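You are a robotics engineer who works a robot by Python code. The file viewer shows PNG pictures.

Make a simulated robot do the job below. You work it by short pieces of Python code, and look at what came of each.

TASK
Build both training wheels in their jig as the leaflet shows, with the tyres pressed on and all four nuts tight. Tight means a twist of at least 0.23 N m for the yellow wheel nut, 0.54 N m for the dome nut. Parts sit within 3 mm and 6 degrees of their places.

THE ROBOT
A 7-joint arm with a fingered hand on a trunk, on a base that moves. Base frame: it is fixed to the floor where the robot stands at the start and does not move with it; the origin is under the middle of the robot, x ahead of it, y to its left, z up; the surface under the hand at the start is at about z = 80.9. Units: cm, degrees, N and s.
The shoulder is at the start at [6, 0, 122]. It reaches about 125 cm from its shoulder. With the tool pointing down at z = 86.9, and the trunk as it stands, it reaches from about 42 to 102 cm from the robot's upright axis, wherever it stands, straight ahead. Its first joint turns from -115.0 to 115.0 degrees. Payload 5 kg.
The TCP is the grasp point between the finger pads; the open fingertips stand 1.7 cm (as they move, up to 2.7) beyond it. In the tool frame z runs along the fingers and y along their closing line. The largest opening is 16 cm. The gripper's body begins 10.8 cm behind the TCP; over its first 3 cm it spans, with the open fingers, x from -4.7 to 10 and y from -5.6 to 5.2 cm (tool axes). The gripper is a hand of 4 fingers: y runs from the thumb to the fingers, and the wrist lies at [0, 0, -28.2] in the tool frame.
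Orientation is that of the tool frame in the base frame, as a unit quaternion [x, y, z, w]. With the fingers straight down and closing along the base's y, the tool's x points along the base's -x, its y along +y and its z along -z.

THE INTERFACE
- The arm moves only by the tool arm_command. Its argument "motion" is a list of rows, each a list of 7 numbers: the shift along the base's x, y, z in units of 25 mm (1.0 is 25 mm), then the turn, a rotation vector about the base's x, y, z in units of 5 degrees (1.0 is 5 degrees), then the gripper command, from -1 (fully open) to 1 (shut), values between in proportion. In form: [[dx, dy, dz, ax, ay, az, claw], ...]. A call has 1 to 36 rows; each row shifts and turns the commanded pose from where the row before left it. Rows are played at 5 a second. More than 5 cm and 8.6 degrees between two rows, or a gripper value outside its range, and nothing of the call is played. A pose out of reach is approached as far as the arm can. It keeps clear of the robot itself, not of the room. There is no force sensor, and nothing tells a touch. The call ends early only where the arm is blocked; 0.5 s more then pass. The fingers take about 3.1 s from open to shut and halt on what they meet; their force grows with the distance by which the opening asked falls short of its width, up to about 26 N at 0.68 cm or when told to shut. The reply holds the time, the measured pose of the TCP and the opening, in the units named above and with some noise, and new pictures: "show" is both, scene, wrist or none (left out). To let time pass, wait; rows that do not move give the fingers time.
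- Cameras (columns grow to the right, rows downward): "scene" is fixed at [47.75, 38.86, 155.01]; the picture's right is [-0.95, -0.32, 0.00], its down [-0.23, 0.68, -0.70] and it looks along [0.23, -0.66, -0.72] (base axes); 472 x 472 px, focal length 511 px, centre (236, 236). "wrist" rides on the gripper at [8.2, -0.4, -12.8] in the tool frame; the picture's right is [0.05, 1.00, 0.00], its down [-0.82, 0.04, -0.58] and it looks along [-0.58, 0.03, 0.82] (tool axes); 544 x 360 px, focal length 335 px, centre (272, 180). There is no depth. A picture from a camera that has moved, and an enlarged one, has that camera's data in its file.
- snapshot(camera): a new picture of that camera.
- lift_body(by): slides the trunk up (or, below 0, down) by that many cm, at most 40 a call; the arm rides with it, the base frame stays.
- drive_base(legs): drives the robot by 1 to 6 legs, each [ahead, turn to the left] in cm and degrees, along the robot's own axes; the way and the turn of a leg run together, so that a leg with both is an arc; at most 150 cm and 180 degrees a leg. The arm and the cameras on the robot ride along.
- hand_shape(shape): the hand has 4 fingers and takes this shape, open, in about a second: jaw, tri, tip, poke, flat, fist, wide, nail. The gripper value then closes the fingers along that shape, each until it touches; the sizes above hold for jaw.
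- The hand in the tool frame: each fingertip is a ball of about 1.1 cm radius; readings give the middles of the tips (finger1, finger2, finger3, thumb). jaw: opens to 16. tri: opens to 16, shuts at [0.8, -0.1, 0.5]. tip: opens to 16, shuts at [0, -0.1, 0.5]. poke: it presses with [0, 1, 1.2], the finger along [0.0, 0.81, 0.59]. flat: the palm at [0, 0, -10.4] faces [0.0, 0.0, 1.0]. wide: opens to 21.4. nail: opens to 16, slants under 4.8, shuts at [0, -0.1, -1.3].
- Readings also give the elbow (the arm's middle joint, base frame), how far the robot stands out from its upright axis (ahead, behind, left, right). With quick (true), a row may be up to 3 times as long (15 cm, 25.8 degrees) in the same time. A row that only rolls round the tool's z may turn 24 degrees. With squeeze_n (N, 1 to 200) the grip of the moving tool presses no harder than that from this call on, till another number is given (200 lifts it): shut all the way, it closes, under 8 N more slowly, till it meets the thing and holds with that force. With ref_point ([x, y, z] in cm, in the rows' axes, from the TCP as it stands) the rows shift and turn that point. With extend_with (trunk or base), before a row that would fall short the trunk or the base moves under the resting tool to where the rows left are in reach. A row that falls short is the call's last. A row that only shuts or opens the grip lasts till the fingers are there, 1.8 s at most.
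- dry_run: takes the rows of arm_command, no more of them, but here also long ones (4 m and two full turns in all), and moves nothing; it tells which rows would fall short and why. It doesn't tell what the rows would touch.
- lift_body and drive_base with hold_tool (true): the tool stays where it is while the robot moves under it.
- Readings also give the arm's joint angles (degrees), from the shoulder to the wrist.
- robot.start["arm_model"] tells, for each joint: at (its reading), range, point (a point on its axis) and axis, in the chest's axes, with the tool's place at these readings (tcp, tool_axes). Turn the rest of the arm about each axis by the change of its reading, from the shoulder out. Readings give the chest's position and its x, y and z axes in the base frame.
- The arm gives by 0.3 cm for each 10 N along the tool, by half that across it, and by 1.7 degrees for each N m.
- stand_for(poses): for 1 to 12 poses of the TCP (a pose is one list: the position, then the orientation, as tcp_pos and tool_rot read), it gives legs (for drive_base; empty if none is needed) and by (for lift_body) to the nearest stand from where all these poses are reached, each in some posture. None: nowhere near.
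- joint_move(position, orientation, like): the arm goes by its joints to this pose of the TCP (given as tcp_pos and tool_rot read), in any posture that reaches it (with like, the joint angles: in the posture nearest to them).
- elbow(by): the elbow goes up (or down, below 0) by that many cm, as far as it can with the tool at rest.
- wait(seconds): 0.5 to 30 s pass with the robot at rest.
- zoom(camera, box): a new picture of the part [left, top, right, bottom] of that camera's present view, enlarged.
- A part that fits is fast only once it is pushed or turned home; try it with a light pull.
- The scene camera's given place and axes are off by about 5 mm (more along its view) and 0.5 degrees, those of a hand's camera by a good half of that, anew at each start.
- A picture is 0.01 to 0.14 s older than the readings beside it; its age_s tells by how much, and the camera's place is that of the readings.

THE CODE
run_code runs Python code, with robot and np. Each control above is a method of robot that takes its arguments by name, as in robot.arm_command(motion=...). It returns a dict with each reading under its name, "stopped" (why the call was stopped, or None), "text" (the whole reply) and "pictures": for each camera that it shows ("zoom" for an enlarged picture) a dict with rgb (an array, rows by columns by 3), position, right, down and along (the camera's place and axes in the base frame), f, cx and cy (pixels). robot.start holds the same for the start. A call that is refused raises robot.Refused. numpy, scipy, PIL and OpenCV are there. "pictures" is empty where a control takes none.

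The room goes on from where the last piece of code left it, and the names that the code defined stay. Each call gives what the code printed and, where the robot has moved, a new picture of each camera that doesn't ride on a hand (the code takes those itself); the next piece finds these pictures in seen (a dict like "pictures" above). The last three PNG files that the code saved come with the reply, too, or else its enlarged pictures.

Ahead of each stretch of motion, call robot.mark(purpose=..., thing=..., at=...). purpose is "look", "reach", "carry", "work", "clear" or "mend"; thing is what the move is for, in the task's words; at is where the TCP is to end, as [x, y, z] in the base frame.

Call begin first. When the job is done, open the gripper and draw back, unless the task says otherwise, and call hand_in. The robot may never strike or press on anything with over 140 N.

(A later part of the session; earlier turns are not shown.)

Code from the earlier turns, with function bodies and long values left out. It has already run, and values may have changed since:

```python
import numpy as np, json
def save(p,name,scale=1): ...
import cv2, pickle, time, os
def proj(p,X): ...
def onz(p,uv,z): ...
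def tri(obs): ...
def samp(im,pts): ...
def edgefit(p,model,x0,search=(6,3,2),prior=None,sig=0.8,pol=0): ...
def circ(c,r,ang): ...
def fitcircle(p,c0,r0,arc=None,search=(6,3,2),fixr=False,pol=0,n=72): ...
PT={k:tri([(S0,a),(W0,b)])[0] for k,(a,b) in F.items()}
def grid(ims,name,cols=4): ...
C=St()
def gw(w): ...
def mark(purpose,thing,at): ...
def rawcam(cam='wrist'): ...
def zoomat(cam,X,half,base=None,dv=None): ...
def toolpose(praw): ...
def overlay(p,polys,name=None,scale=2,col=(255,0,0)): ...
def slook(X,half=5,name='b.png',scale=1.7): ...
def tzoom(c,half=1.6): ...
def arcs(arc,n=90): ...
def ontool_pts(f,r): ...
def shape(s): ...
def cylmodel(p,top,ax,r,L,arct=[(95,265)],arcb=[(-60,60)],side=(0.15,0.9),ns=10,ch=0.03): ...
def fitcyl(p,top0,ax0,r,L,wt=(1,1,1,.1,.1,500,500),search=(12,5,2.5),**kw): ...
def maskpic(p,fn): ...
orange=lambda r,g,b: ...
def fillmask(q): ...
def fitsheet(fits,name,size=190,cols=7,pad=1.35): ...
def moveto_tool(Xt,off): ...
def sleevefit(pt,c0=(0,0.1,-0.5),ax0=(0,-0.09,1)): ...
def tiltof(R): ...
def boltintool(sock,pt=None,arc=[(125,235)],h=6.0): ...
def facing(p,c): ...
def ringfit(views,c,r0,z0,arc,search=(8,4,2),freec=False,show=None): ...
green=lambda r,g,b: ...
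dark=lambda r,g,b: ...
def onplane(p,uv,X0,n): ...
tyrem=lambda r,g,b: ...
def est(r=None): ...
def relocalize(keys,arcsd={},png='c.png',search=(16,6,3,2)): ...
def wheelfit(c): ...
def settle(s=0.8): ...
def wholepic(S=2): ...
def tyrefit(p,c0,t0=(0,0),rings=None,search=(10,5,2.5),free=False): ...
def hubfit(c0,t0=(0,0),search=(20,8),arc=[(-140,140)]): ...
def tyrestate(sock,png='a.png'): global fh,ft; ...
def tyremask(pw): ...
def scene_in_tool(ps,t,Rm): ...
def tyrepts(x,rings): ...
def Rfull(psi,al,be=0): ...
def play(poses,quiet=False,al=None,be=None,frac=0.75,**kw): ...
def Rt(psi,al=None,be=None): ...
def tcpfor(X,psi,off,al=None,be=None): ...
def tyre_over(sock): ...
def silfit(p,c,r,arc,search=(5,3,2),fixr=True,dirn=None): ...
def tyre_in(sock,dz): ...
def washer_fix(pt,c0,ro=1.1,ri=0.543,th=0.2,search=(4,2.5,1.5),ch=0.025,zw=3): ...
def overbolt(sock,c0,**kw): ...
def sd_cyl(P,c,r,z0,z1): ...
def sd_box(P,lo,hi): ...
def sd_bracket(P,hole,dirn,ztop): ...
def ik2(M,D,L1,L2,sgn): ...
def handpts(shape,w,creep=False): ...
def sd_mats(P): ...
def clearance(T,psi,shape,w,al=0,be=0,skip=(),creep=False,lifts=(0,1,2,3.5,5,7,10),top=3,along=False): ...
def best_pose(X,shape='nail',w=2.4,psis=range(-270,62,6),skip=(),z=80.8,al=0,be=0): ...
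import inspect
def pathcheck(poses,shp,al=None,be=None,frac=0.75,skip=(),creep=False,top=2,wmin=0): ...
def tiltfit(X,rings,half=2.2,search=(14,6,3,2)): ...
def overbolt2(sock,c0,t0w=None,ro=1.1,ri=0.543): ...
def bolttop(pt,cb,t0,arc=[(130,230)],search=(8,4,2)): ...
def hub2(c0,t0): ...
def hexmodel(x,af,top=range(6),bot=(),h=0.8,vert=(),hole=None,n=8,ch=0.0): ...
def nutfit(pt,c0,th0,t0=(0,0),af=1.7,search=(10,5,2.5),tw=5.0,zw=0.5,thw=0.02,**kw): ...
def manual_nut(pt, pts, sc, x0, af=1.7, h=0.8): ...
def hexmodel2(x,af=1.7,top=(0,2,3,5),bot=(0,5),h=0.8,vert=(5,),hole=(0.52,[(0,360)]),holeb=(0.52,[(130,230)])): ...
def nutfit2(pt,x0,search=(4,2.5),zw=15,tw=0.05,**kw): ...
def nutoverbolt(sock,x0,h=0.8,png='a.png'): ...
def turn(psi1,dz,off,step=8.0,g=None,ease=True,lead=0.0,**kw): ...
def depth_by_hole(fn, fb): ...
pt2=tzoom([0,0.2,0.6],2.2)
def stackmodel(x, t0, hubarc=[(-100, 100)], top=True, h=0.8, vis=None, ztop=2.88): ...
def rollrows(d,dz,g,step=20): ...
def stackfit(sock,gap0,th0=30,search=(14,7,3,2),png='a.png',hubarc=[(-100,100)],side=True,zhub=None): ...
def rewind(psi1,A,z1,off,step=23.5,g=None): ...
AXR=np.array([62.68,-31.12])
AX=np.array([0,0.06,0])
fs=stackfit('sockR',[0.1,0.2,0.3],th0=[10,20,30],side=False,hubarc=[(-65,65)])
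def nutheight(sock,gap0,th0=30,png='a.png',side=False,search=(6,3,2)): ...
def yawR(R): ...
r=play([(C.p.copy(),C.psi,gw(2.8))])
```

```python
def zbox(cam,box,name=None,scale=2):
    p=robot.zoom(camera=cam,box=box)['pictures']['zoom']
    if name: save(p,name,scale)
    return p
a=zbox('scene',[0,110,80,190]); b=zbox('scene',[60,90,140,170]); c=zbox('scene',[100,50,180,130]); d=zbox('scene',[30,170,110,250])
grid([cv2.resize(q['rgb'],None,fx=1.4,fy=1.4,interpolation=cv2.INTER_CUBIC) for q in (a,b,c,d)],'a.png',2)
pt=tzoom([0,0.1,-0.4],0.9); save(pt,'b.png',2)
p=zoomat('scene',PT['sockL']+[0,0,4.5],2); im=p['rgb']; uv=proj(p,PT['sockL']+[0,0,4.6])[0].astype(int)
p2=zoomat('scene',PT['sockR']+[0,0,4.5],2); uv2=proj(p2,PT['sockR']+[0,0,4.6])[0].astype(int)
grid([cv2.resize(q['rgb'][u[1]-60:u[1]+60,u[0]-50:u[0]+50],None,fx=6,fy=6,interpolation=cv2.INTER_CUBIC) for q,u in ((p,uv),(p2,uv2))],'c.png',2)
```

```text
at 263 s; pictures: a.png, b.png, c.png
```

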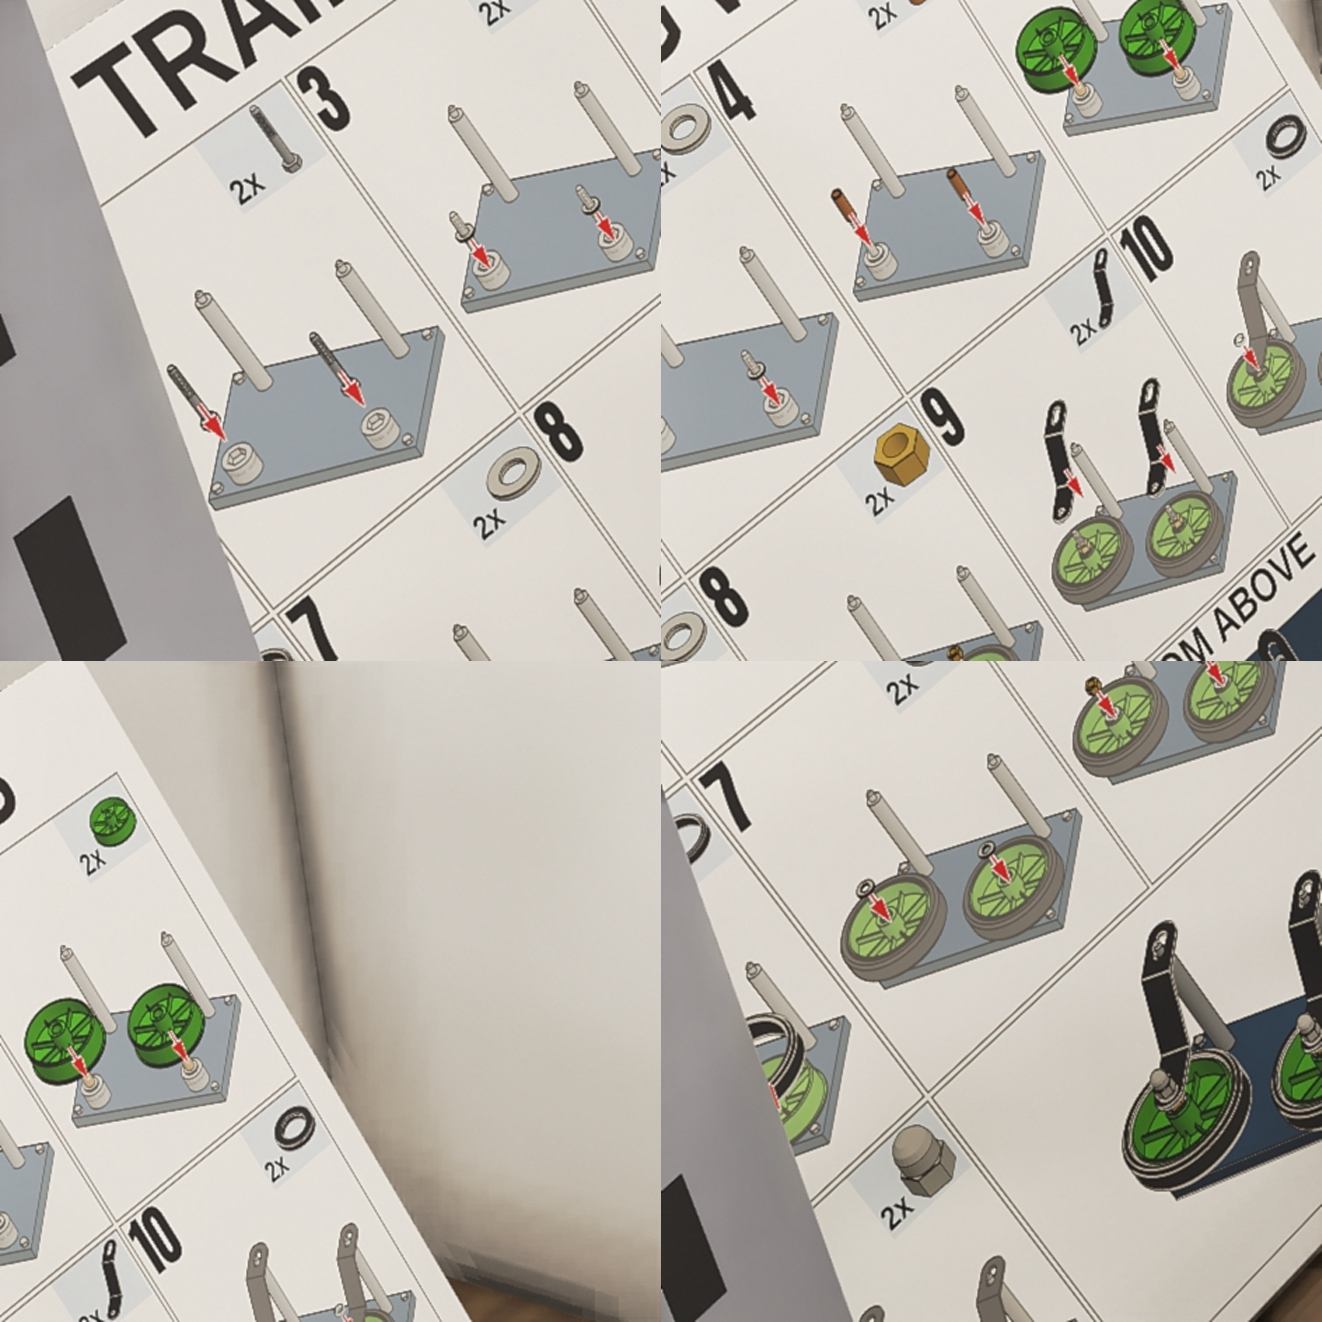

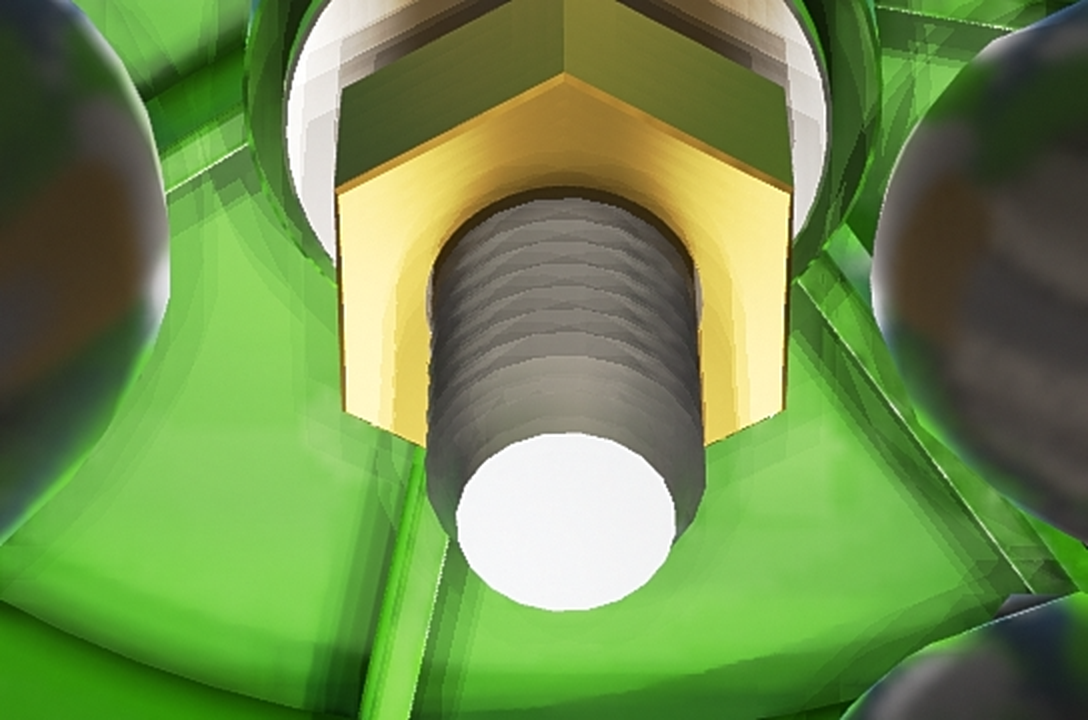

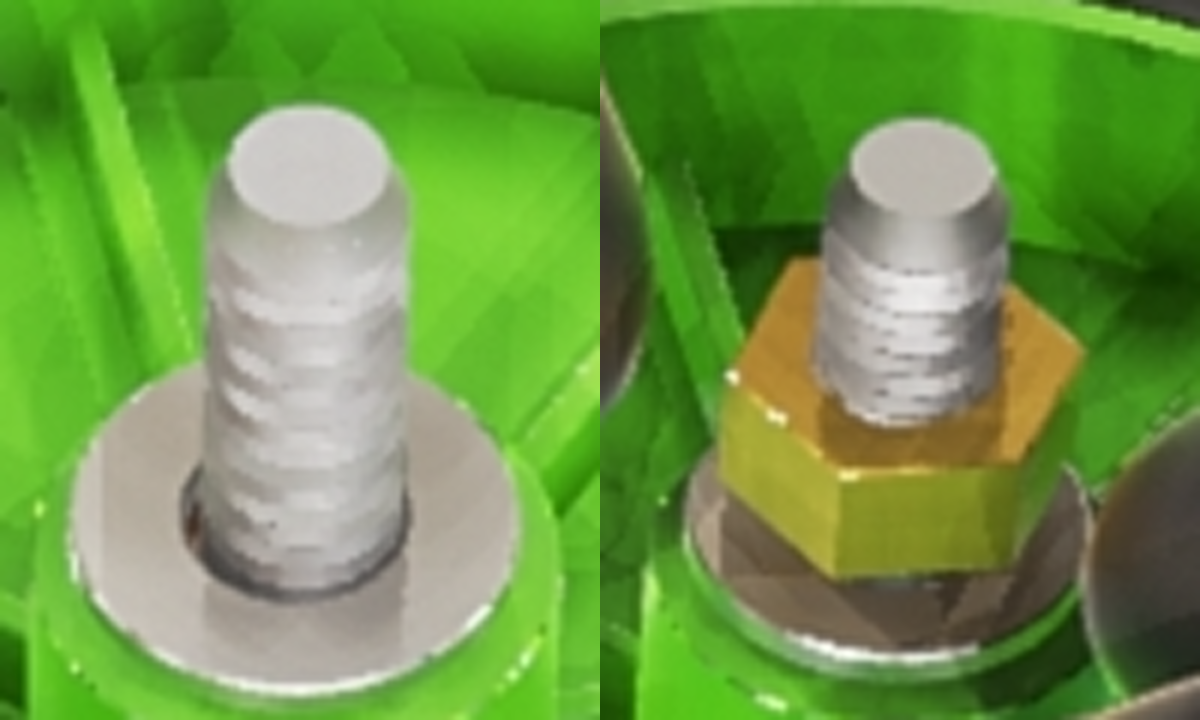

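```python
REF1=dict(w=pt,s=p2)
print([l for l in C.last['text'].split('\n') if 'allow' in l])
d=84.9-C.psi; n=16
print(robot.dry_run(motion=[[0,0,0,0,0,d/n/5,C.g]]*n)['text'][:400])
```

```text
["joints allow a turn about the tool's z of: [60.0, -360.0]"]
every row is in reach
fingertips at the last pose, as now bent (base frame): [[60.0, -34.0, 87.1], [60.3, -31.1, 87.1], [60.6, -28.1, 87.1], [65.3, -31.5, 87.3]]
at 263 s; pictures: scene
```

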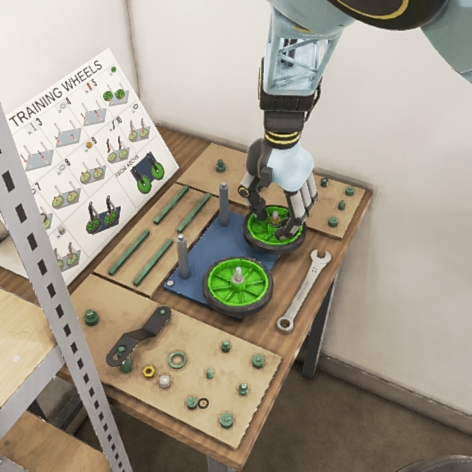

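```python
r=rewind(84.9,AXR,87.8,AX); print(r['elbow'])
f=nutheight('sockR',[0.25,0.4],[30],side=True)
REF2=dict(w=tzoom([0,0.1,-0.3],0.9),s=zoomat('scene',PT['sockR']+[0,0,4.5],2)); save(REF2['w'],'b.png',2)
```

```text
t=267.3 cmd=[ 62.74  -31.125  87.8  ] psi=84.9 err=[-0.06   0.035  0.04 ] dpsi=0.32 tilt=[-0.16  0.17] w=2.77 j=[56.5, 52.3, 37.2, 105.6, -49.0, 39.7, -165.3] 
[31.12, -33.04, 149.83]
nut mid [ 0.612 -0.047  0.741] gap 0.31 th 30.0 cost 1.2 | cmd frame [ 62.732 -31.739  87.059] flats 54.9
at 267 s; pictures: scene, a.png, b.png
```

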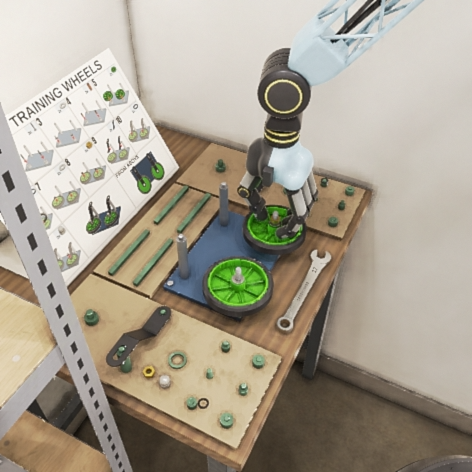

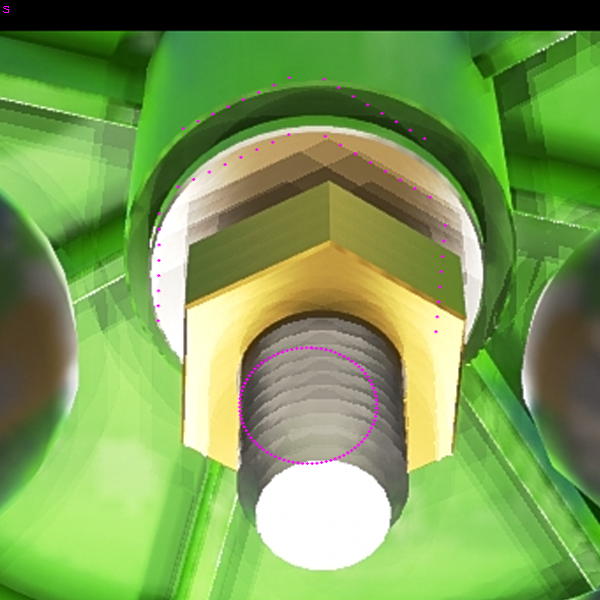

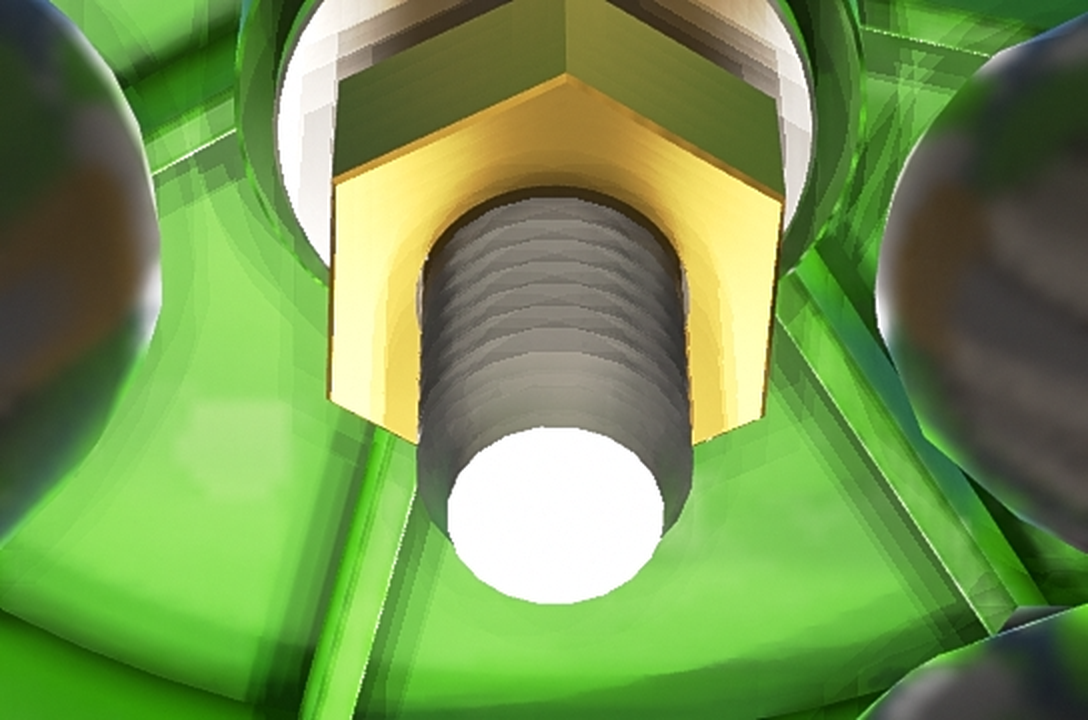

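```python
src=inspect.getsource(nutheight).replace("c0=R.T@(PT[sock]+[0,0,3.1]-np.r_[tp[:2],ztcp]); pt=","c0=R.T@(PT[sock]+[0,0,3.1]-np.r_[tp[:2],ztcp]); c0[:2]=[-0.12,0.08]; pt=").replace("search=(30,12,4,2)","search=(22,10,4,2)")
NHSRC=src; exec(src)
f=nutheight('sockR',[0.25,0.4],[30],side=True,png=None)
g=gw(1.05); T=C.p.copy()
r=play([(T,C.psi,g)]*4); print(r['fingertips'])
r=turn(C.psi-360,-0.1,AX,step=18,lead=-0.25); print(r['fingertips'])
f=nutheight('sockR',[0.1,0.25,0.4],[10,20,30],side=False)
N2=dict(w=tzoom([0,0.1,-0.6],0.9),s=zoomat('scene',PT['sockR']+[0,0,4.5],2)); save(N2['w'],'b.png',2)
def scrop(q,X): 
    u=proj(q,X)[0].astype(int); return cv2.resize(q['rgb'][u[1]-60:u[1]+60,u[0]-50:u[0]+50],None,fx=5,fy=5,interpolation=cv2.INTER_CUBIC)
grid([scrop(q['s'],PT['sockR']+[0,0,4.6]) for q in (REF2,N2)],'c.png',2)
```

```text
nut mid [-0.121  0.117  0.72 ] gap 0.33 th 30.1 cost 0.53 | cmd frame [ 62.634 -30.994  87.08 ] flats 54.8
t=269.2 cmd=[ 62.74  -31.125  87.8  ] psi=84.9 err=[ 0.05  -0.065 -0.05 ] dpsi=-0.01 tilt=[-0.07  0.25] w=1.16 j=[56.5, 52.3, 37.1, 105.5, -48.8, 39.7, -165.1] 
[[2.96, 1.21, 0.5], [0.02, 2.0, 0.64], [-3.03, 1.33, 0.51], [-0.01, -1.58, 0.29]]
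t=274.1 cmd=[ 62.74  -31.125  87.45 ] psi=-275.1 err=[-0.1   -0.025  0.04 ] dpsi=-0.09 tilt=[ 0.16 -0.01] w=0.91 j=[-2.4, 55.0, -42.4, 105.6, 54.9, 42.7, 113.7] 
[[3.03, 1.44, 0.58], [0.07, 1.7, 0.59], [-3.05, 1.49, 0.55], [0.05, -1.75, 0.4]]
nut mid [-0.184  0.251  0.488] gap 0.214 th 25.0 cost 1.03 | cmd frame [ 62.506 -30.92   86.962] flats 59.9
at 274 s; pictures: scene, a.png, b.png, c.png
```

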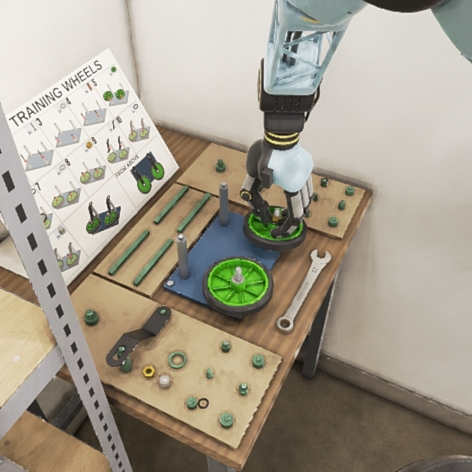

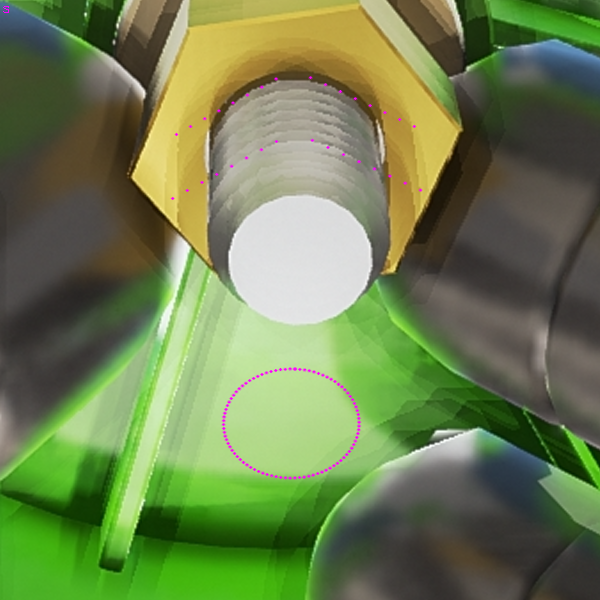

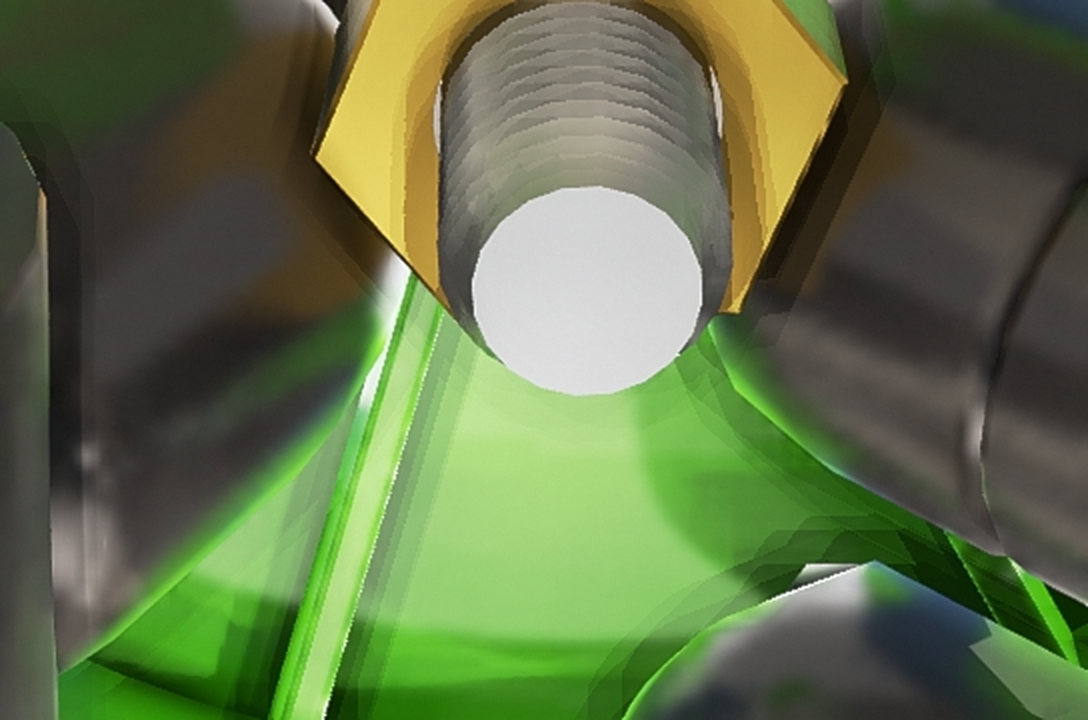

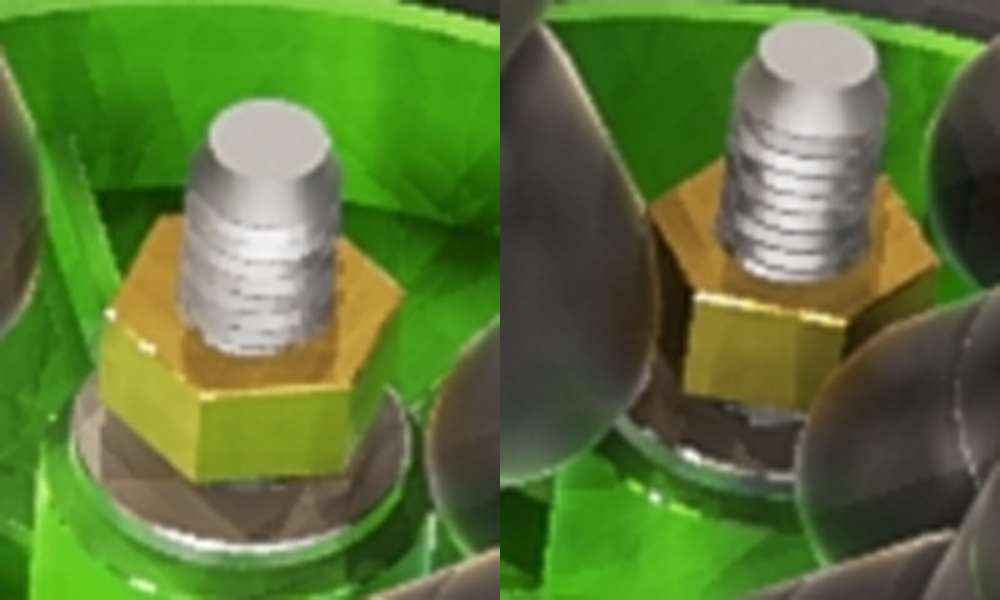

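```python
slook(PT['sockR']+[0,0,2],8,'a.png',2)
p=wholepic(1); save(p,'b.png',2)
pt=tzoom([0.5,0.1,0.5],2.4); save(pt,'c.png',2)
```

```text
at 274 s; pictures: a.png, b.png, c.png
```

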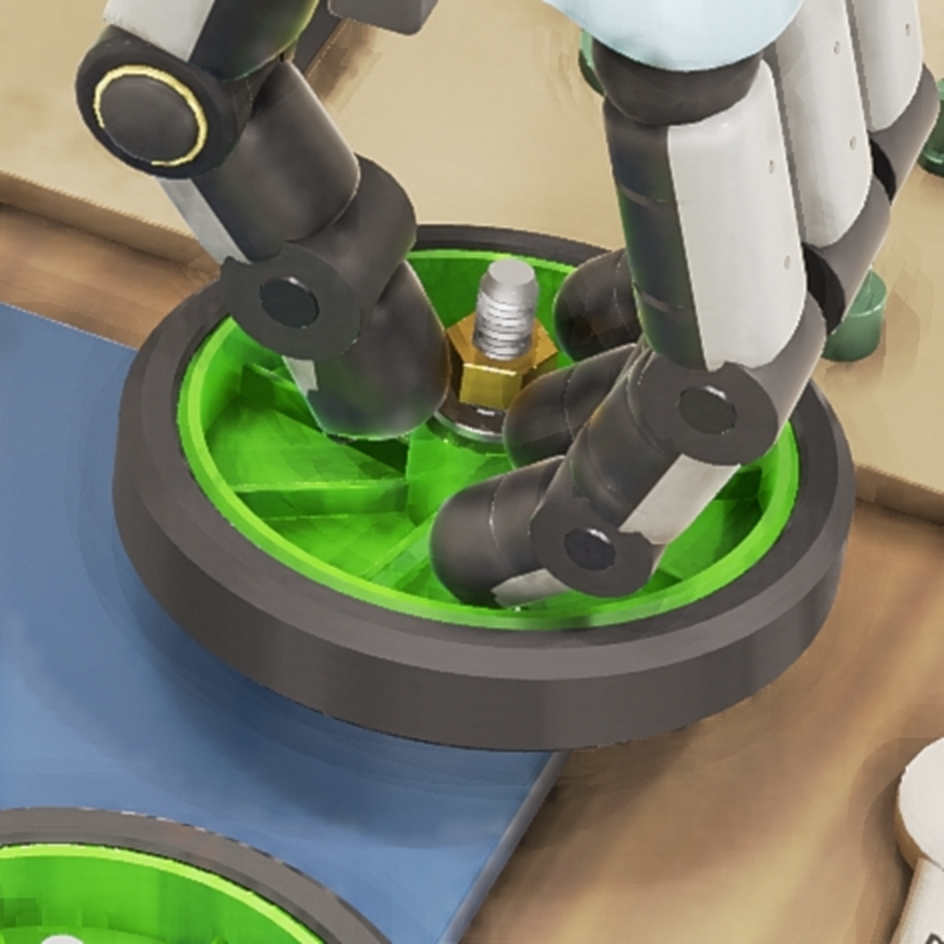

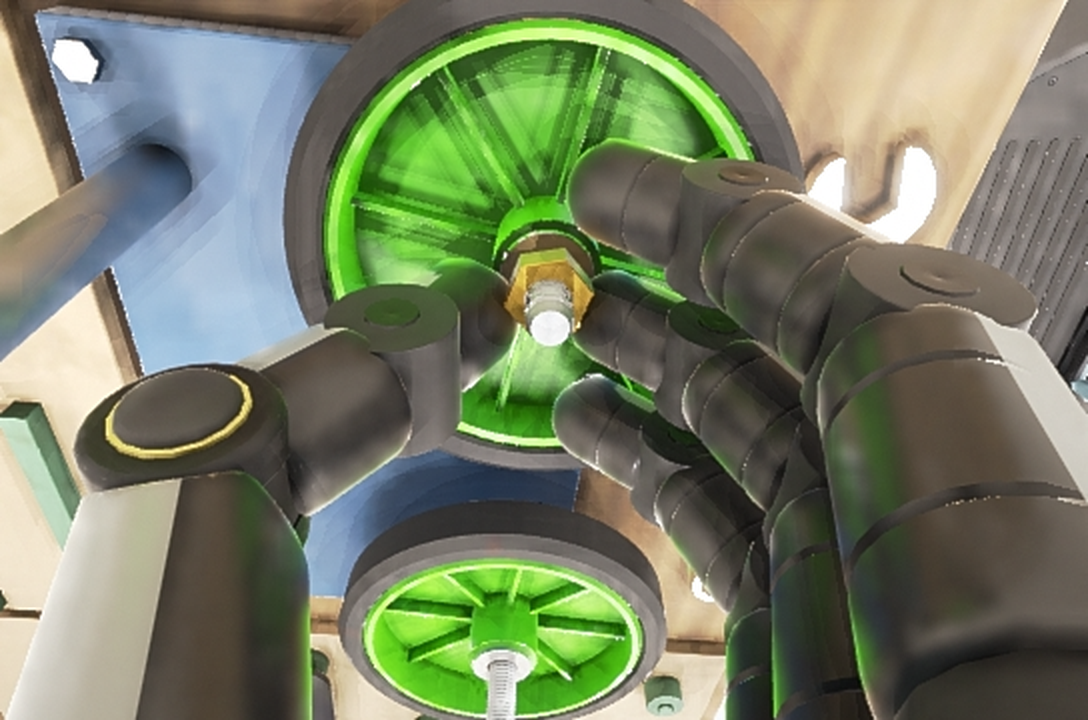

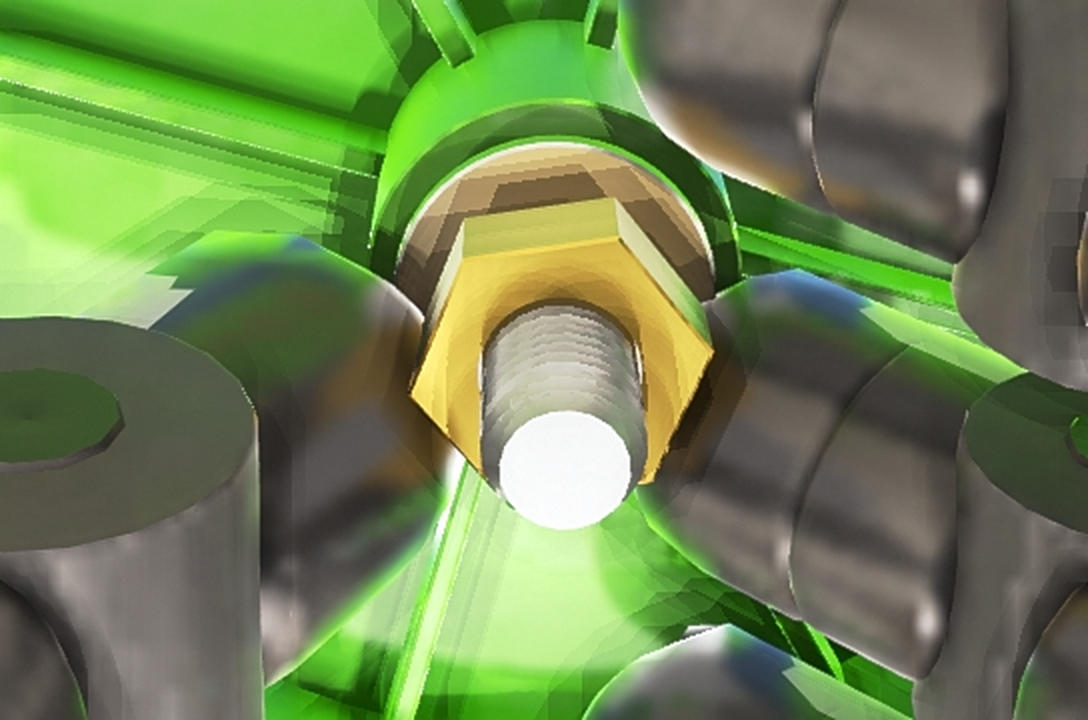

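```python
ps=zoomat('scene',PT['sockR']+[0,0,2],8); pw=zoomat('wrist',PT['sockR']+[0,0,2.5],30)
ps6=zoomat('scene',PT['sockR']+[0,0,4.5],2); pw6=zoomat('wrist',PT['sockR']+[0,-0.8,5.5],1.6)
# bolt top by blob centres
def blob(p,uv0,rad,thr):
    im=p['rgb'].astype(float).min(2); yy,xx=np.mgrid[:im.shape[0],:im.shape[1]]; m=(np.hypot(xx-uv0[0],yy-uv0[1])<rad)&(im>thr); return np.array([xx[m].mean()+.5,yy[m].mean()+.5])
u=proj(ps6,PT['sockR']+[0,0,4.6])[0].astype(int); us=np.array([u[0]-50+(816-500)/5,u[1]-60+52/5])
uw=blob(pw6,np.unravel_index(cv2.blur(pw6['rgb'].min(2).astype(float),(61,61)).argmax(),pw6['rgb'].shape[:2])[::-1],70,205); print(us,uw)
X=tri([(ps6,us),(pw6,uw)]); print('bolt top',X)
# reference: same in the upright picture
u0=proj(REF2['s'],PT['sockR']+[0,0,4.6])[0].astype(int); print('upright top on z=89.02',onz(REF2['s'],np.array([u0[0]-50+269/5,u0[1]-60+139/5]),89.02))
overlay(pw,[circ(PT['sockR']+[0,0,2.76],5.1,arcs([(0,360)]))],'b.png',2); overlay(ps,[circ(PT['sockR']+[0,0,2.76],5.1,arcs([(0,360)]))],'a.png',2)
```

```text
[253.2 185.4] [278.846 226.769]
bolt top (array([ 62.619, -32.063,  89.215]), [np.float64(0.035019090321774096), np.float64(0.03501909032176052)])
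upright top on z=89.02 [ 62.694 -31.378  89.02 ]
at 274 s; pictures: b.png, a.png
```

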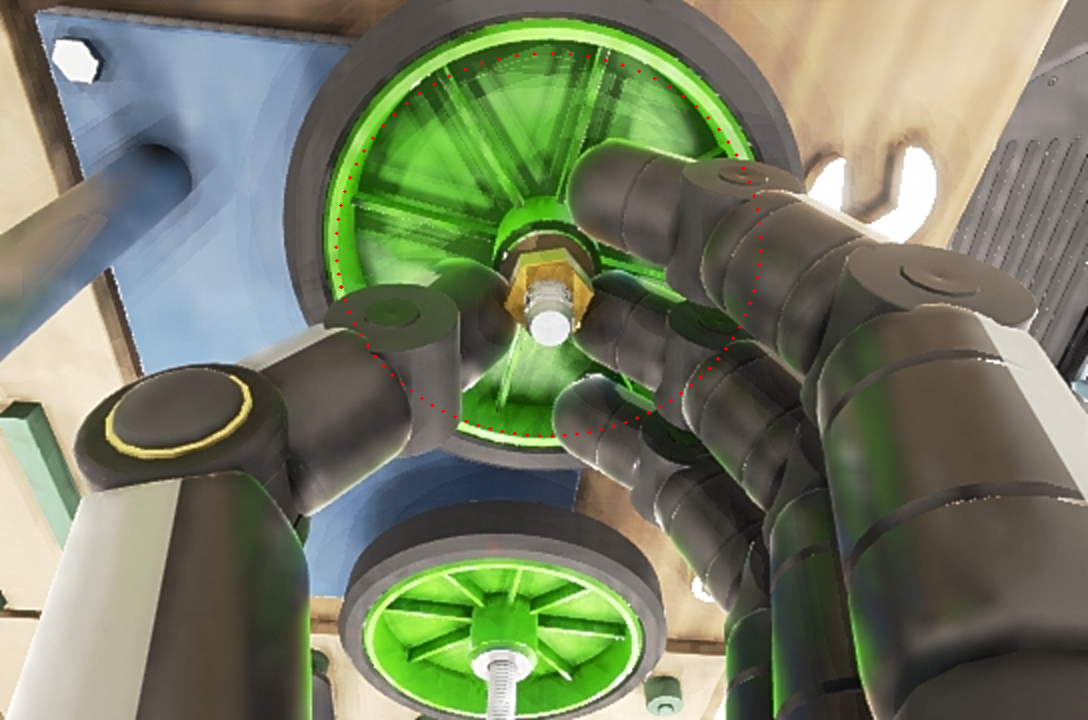

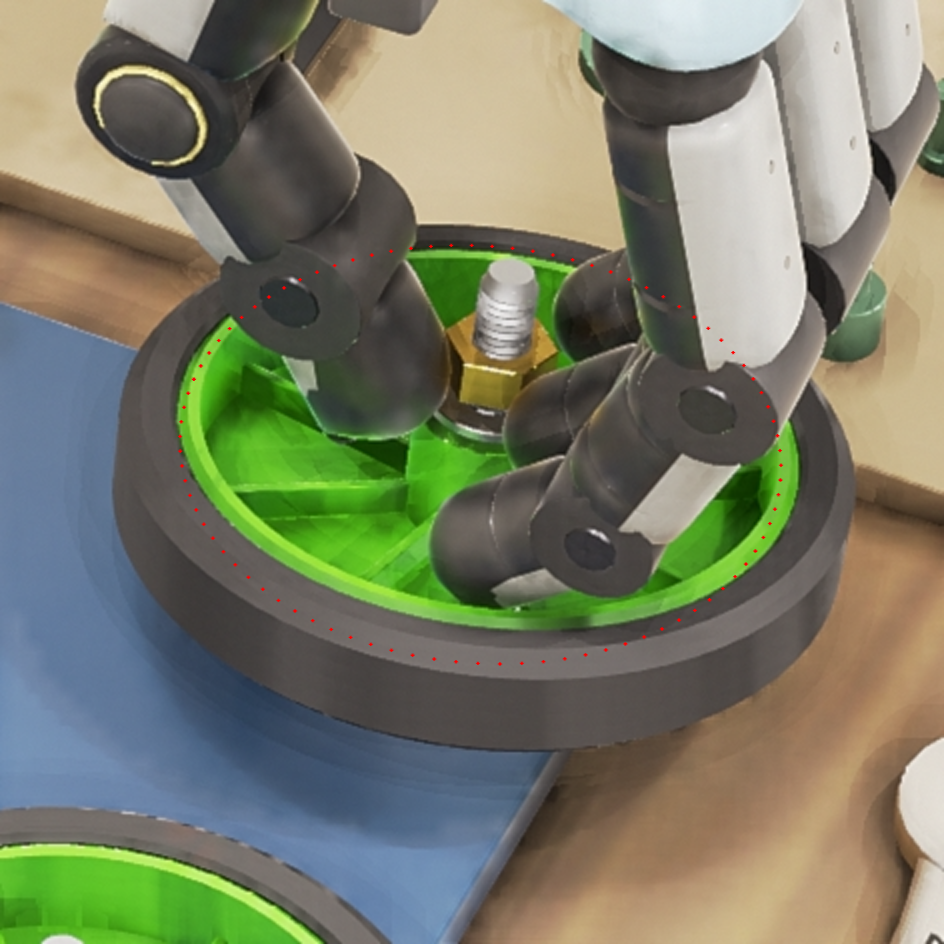

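```python
mark('mend','right bolt leaning in its socket',C.p)
r=play([(C.p.copy(),C.psi,gw(2.8))]); print(r['fingertips'])
N3=dict(w=tzoom([0,0.1,-0.6],1.5),s=zoomat('scene',PT['sockR']+[0,0,4.5],2)); save(N3['w'],'b.png',2)
grid([scrop(q['s'],PT['sockR']+[0,0,4.6]) for q in (REF2,N2,N3)],'c.png',3)
slook(PT['sockR']+[0,0,2],8,'a.png',2)
```

```text
t=275.4 cmd=[ 62.74  -31.125  87.45 ] psi=-275.1 err=[-0.11  -0.045  0.   ] dpsi=0.16 tilt=[ 0.16 -0.01] w=2.75 j=[-2.4, 55.0, -42.3, 105.6, 54.9, 42.6, 113.5] 
[[2.98, 2.44, 0.58], [0.01, 2.57, 0.56], [-2.9, 2.35, 0.57], [-0.03, -2.6, 0.36]]
at 275 s; pictures: scene, b.png, c.png, a.png
```

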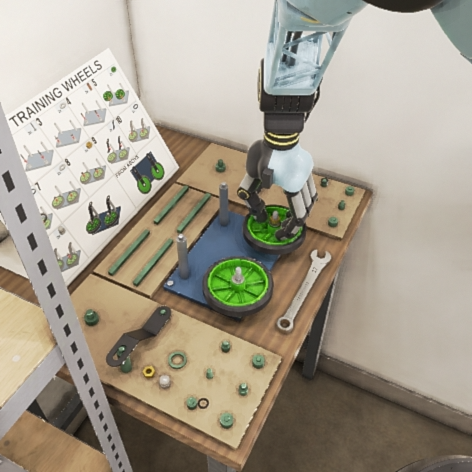

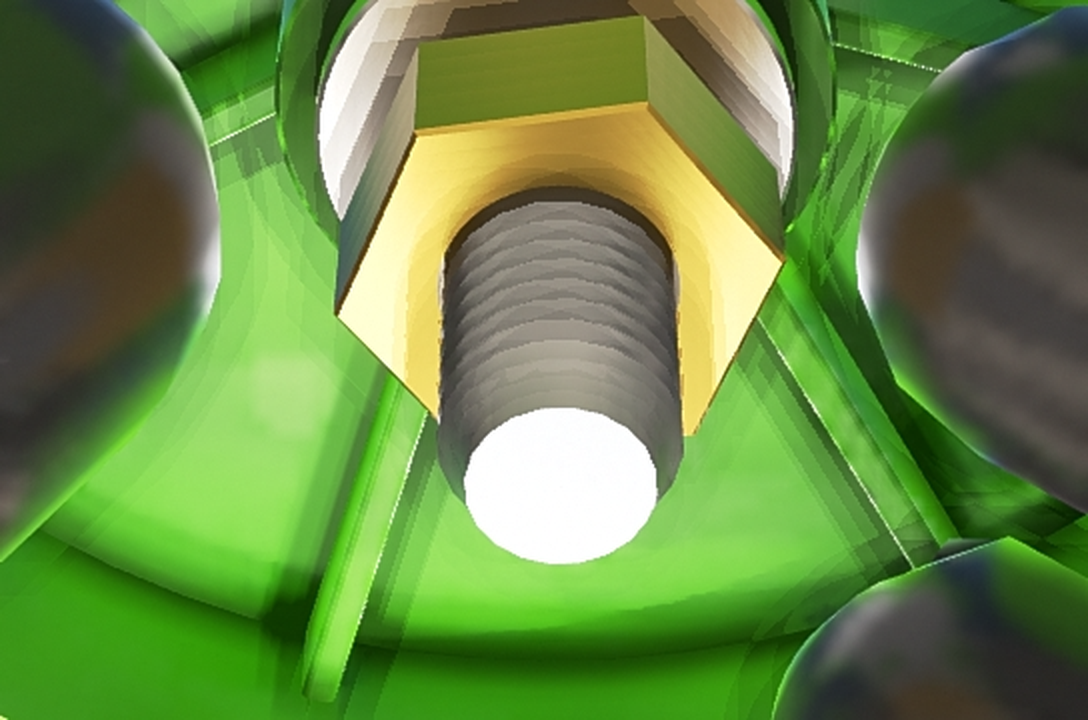

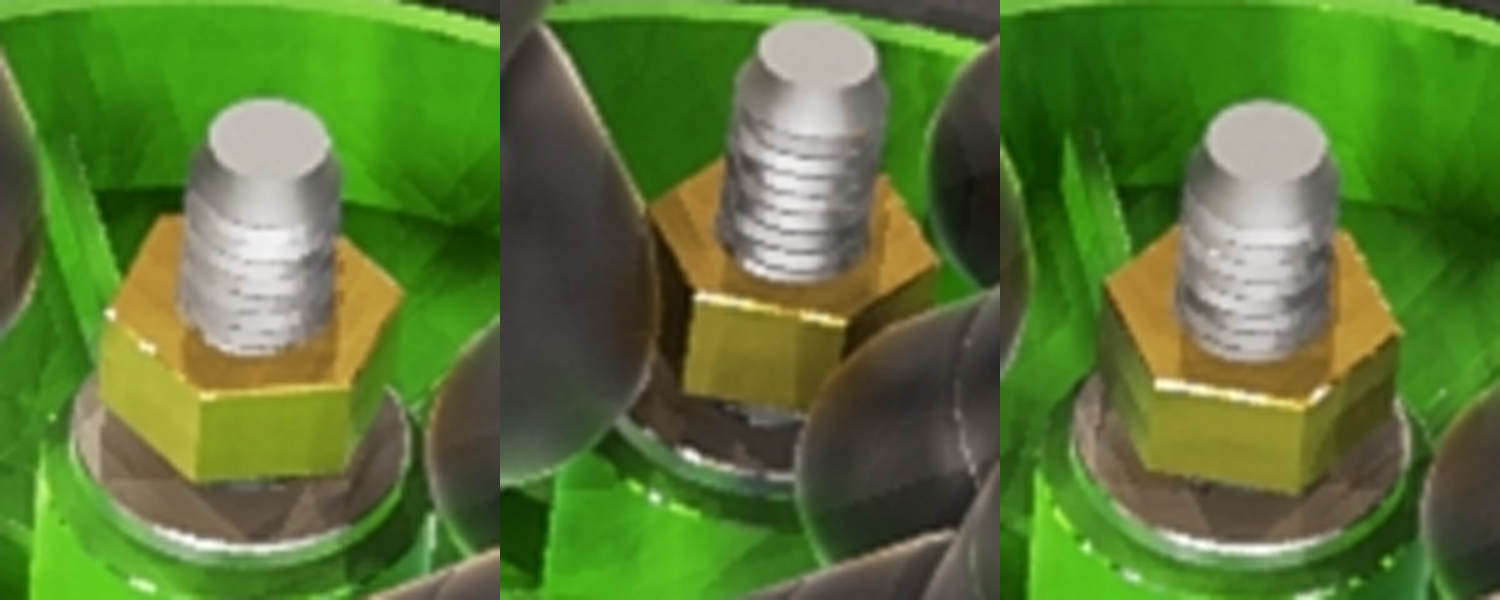

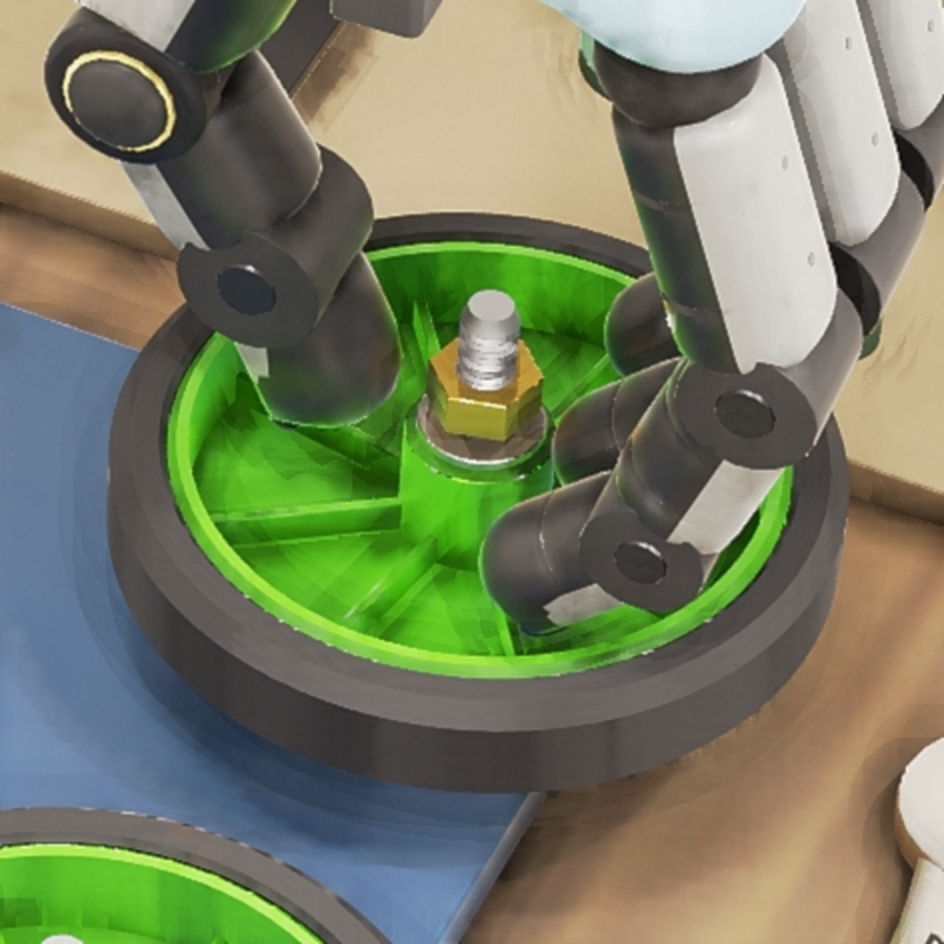

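```python
def tipphase(pt,psi,lab=''):
    im=pt['rgb']; m=cv2.blur(im.min(2).astype(float),(41,41)); uv=np.array(np.unravel_index(m.argmax(),m.shape)[::-1],float)
    lab_=cv2.connectedComponents((im.min(2)>0.93*m.max()).astype(np.uint8))[1]; mm=lab_==lab_[int(uv[1]),int(uv[0])]; yy,xx=np.nonzero(mm); uv=np.array([xx.mean()+.5,yy.mean()+.5])
    z=-1.35; c=onz(pt,uv,z); f=fitcircle(pt,c,0.38,search=(8,3,2)); c=f['c']; r0=f['r']
    ang=np.radians(np.arange(0,360,1.0)); rs=np.linspace(r0-0.03,r0+0.03,61)
    P=c+np.stack([np.cos(ang)[:,None]*rs,np.sin(ang)[:,None]*rs,0*ang[:,None]*rs],-1); v=samp(im,proj(pt,P.reshape(-1,3)).reshape(360,61,2))[...,2]
    lo=v[:,-8:].mean(1,keepdims=True); hi=v[:,:8].mean(1,keepdims=True); rr=((v-lo)/(hi-lo)).sum(1)*0.001
    F=np.fft.rfft(rr-rr.mean())/180; k=10+np.abs(F[10:40]).argmax(); ph=(-np.degrees(np.angle(F[k]))/k)%(360/k)
    print(lab,'N',k,'amp',np.abs(F[k]).round(4),'vertex tool',ph.round(1),'vertex base',round((psi+180-ph)%(360/k),1),'r',round(r0,3))
N3['w2']=tzoom([0,0.1,-0.9],0.9)
tipphase(REF1['w'],-278.1,'after stroke 2'); tipphase(REF2['w'],84.9,'before stroke 3'); tipphase(N3['w2'],-275.1,'after stroke 3')
try: tipphase(fs['p'],-158.1,'mid stroke 2')
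except Exception as e: print(e)
try: tipphase(pt2,-170,'before stroke 1')
except Exception as e: print(e)
```

```text
after stroke 2 N 20 amp 0.002 vertex tool 3.6 vertex base 6.3 r 0.382
before stroke 3 N 20 amp 0.0017 vertex tool 6.8 vertex base 6.1 r 0.377
after stroke 3 N 20 amp 0.0019 vertex tool 3.1 vertex base 9.8 r 0.388
mid stroke 2 N 20 amp 0.001 vertex tool 14.6 vertex base 7.3 r 0.383
before stroke 1 N 20 amp 0.0012 vertex tool 16.2 vertex base 11.8 r 0.369
at 275 s; pictures: 1304_zoom.png
```

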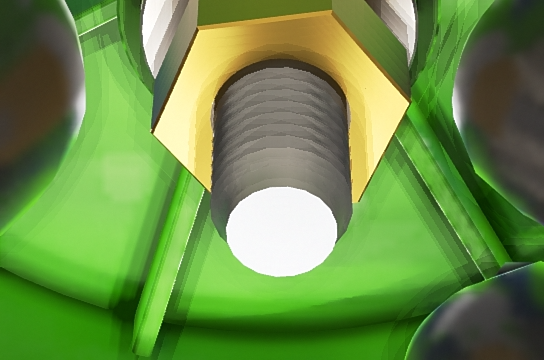

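```python
def ruler(pt,lab,al=0):
    im=pt['rgb']; m=cv2.blur(im.min(2).astype(float),(31,31)); 
    uv=np.array(np.unravel_index(m.argmax(),m.shape)[::-1],float)
    lab_=cv2.connectedComponents((im.min(2)>0.93*m.max()).astype(np.uint8))[1]; mm=lab_==lab_[int(uv[1]),int(uv[0])]; yy,xx=np.nonzero(mm); uv=np.array([xx.mean()+.5,yy.mean()+.5]); w=xx.max()-xx.min()+1
    sc=200/w; M=np.array([[sc,0,150-uv[0]*sc],[0,sc,600-uv[1]*sc]])
    t=cv2.warpAffine(im,M,(300,720),flags=cv2.INTER_CUBIC); cv2.putText(t,lab,(5,20),0,0.6,(255,0,255),2); return t
grid([ruler(pt2,'before 1'),ruler(fs['p'],'mid 2'),ruler(REF1['w'],'after 2'),ruler(REF2['w'],'before 3'),ruler(N3['w2'],'after 3')],'a.png',5)
```

```text
at 275 s; pictures: a.png
```

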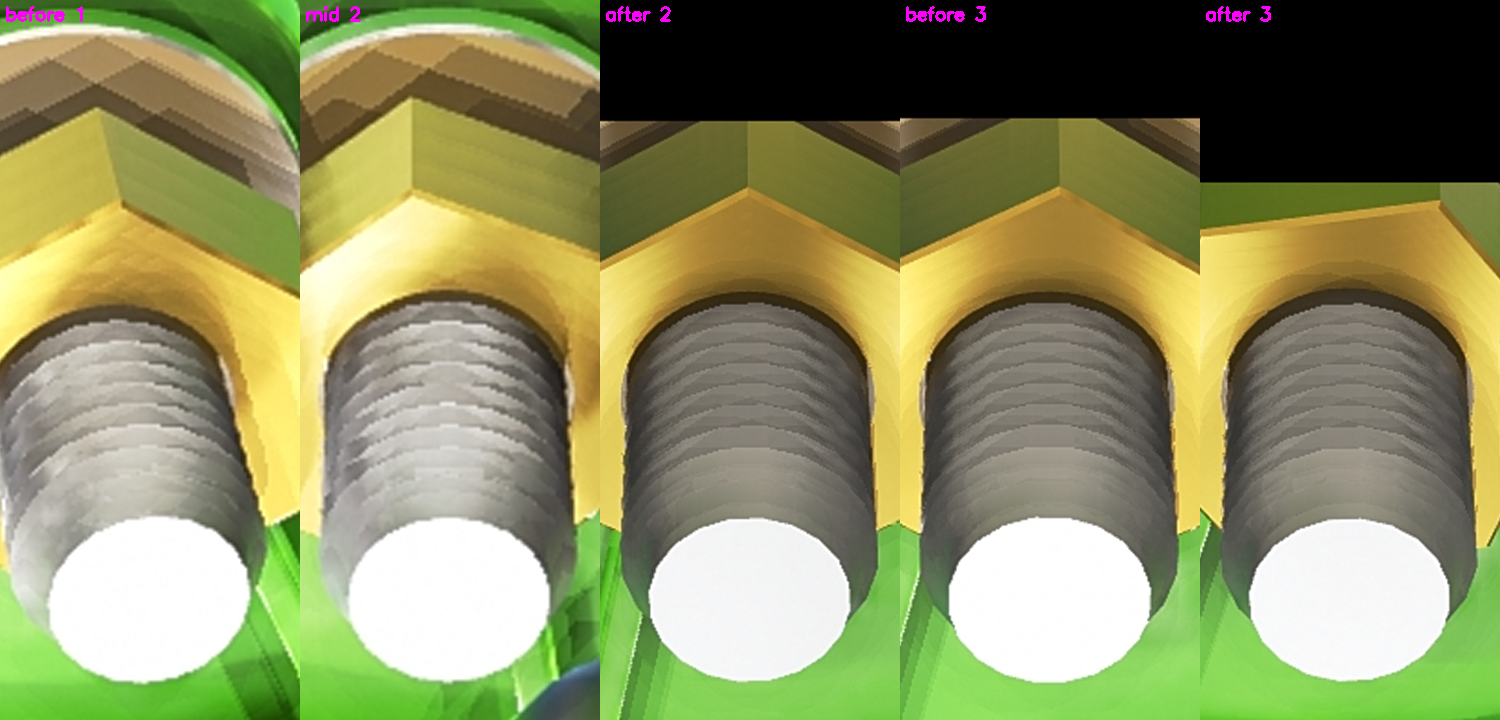

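```python
f=nutheight('sockR',[0.25,0.4],[-12],side=True,png=None)
mark('work','yellow wheel nut (right)',np.r_[PT['sockR'][:2],87.6])
AX=np.array([0,0.22,0]); psi=C.psi+(30-f['th'])%60
r=rewind(psi,[62.66,-31.12],87.68,AX,step=15)
f=nutheight('sockR',[0.25,0.4],[30],side=True)
p=wholepic(1); save(p,'b.png',2)
```

```text
nut mid [0.044 0.146 0.328] gap 0.312 th -10.6 cost 0.85 | cmd frame [ 62.591 -31.156  87.122] flats 35.5
t=276.6 cmd=[ 62.839 -30.992  87.68 ] psi=-234.5 err=[-0.009 -0.168  0.17 ] dpsi=0.49 tilt=[0.   0.26] w=2.74 j=[2.4, 51.7, -35.1, 105.4, 46.3, 38.5, 78.7] 
nut mid [-0.181  0.291  0.745] gap 0.296 th 29.8 cost 0.67 | cmd frame [ 62.497 -31.014  86.935] flats 35.7
at 277 s; pictures: scene, a.png, b.png
```

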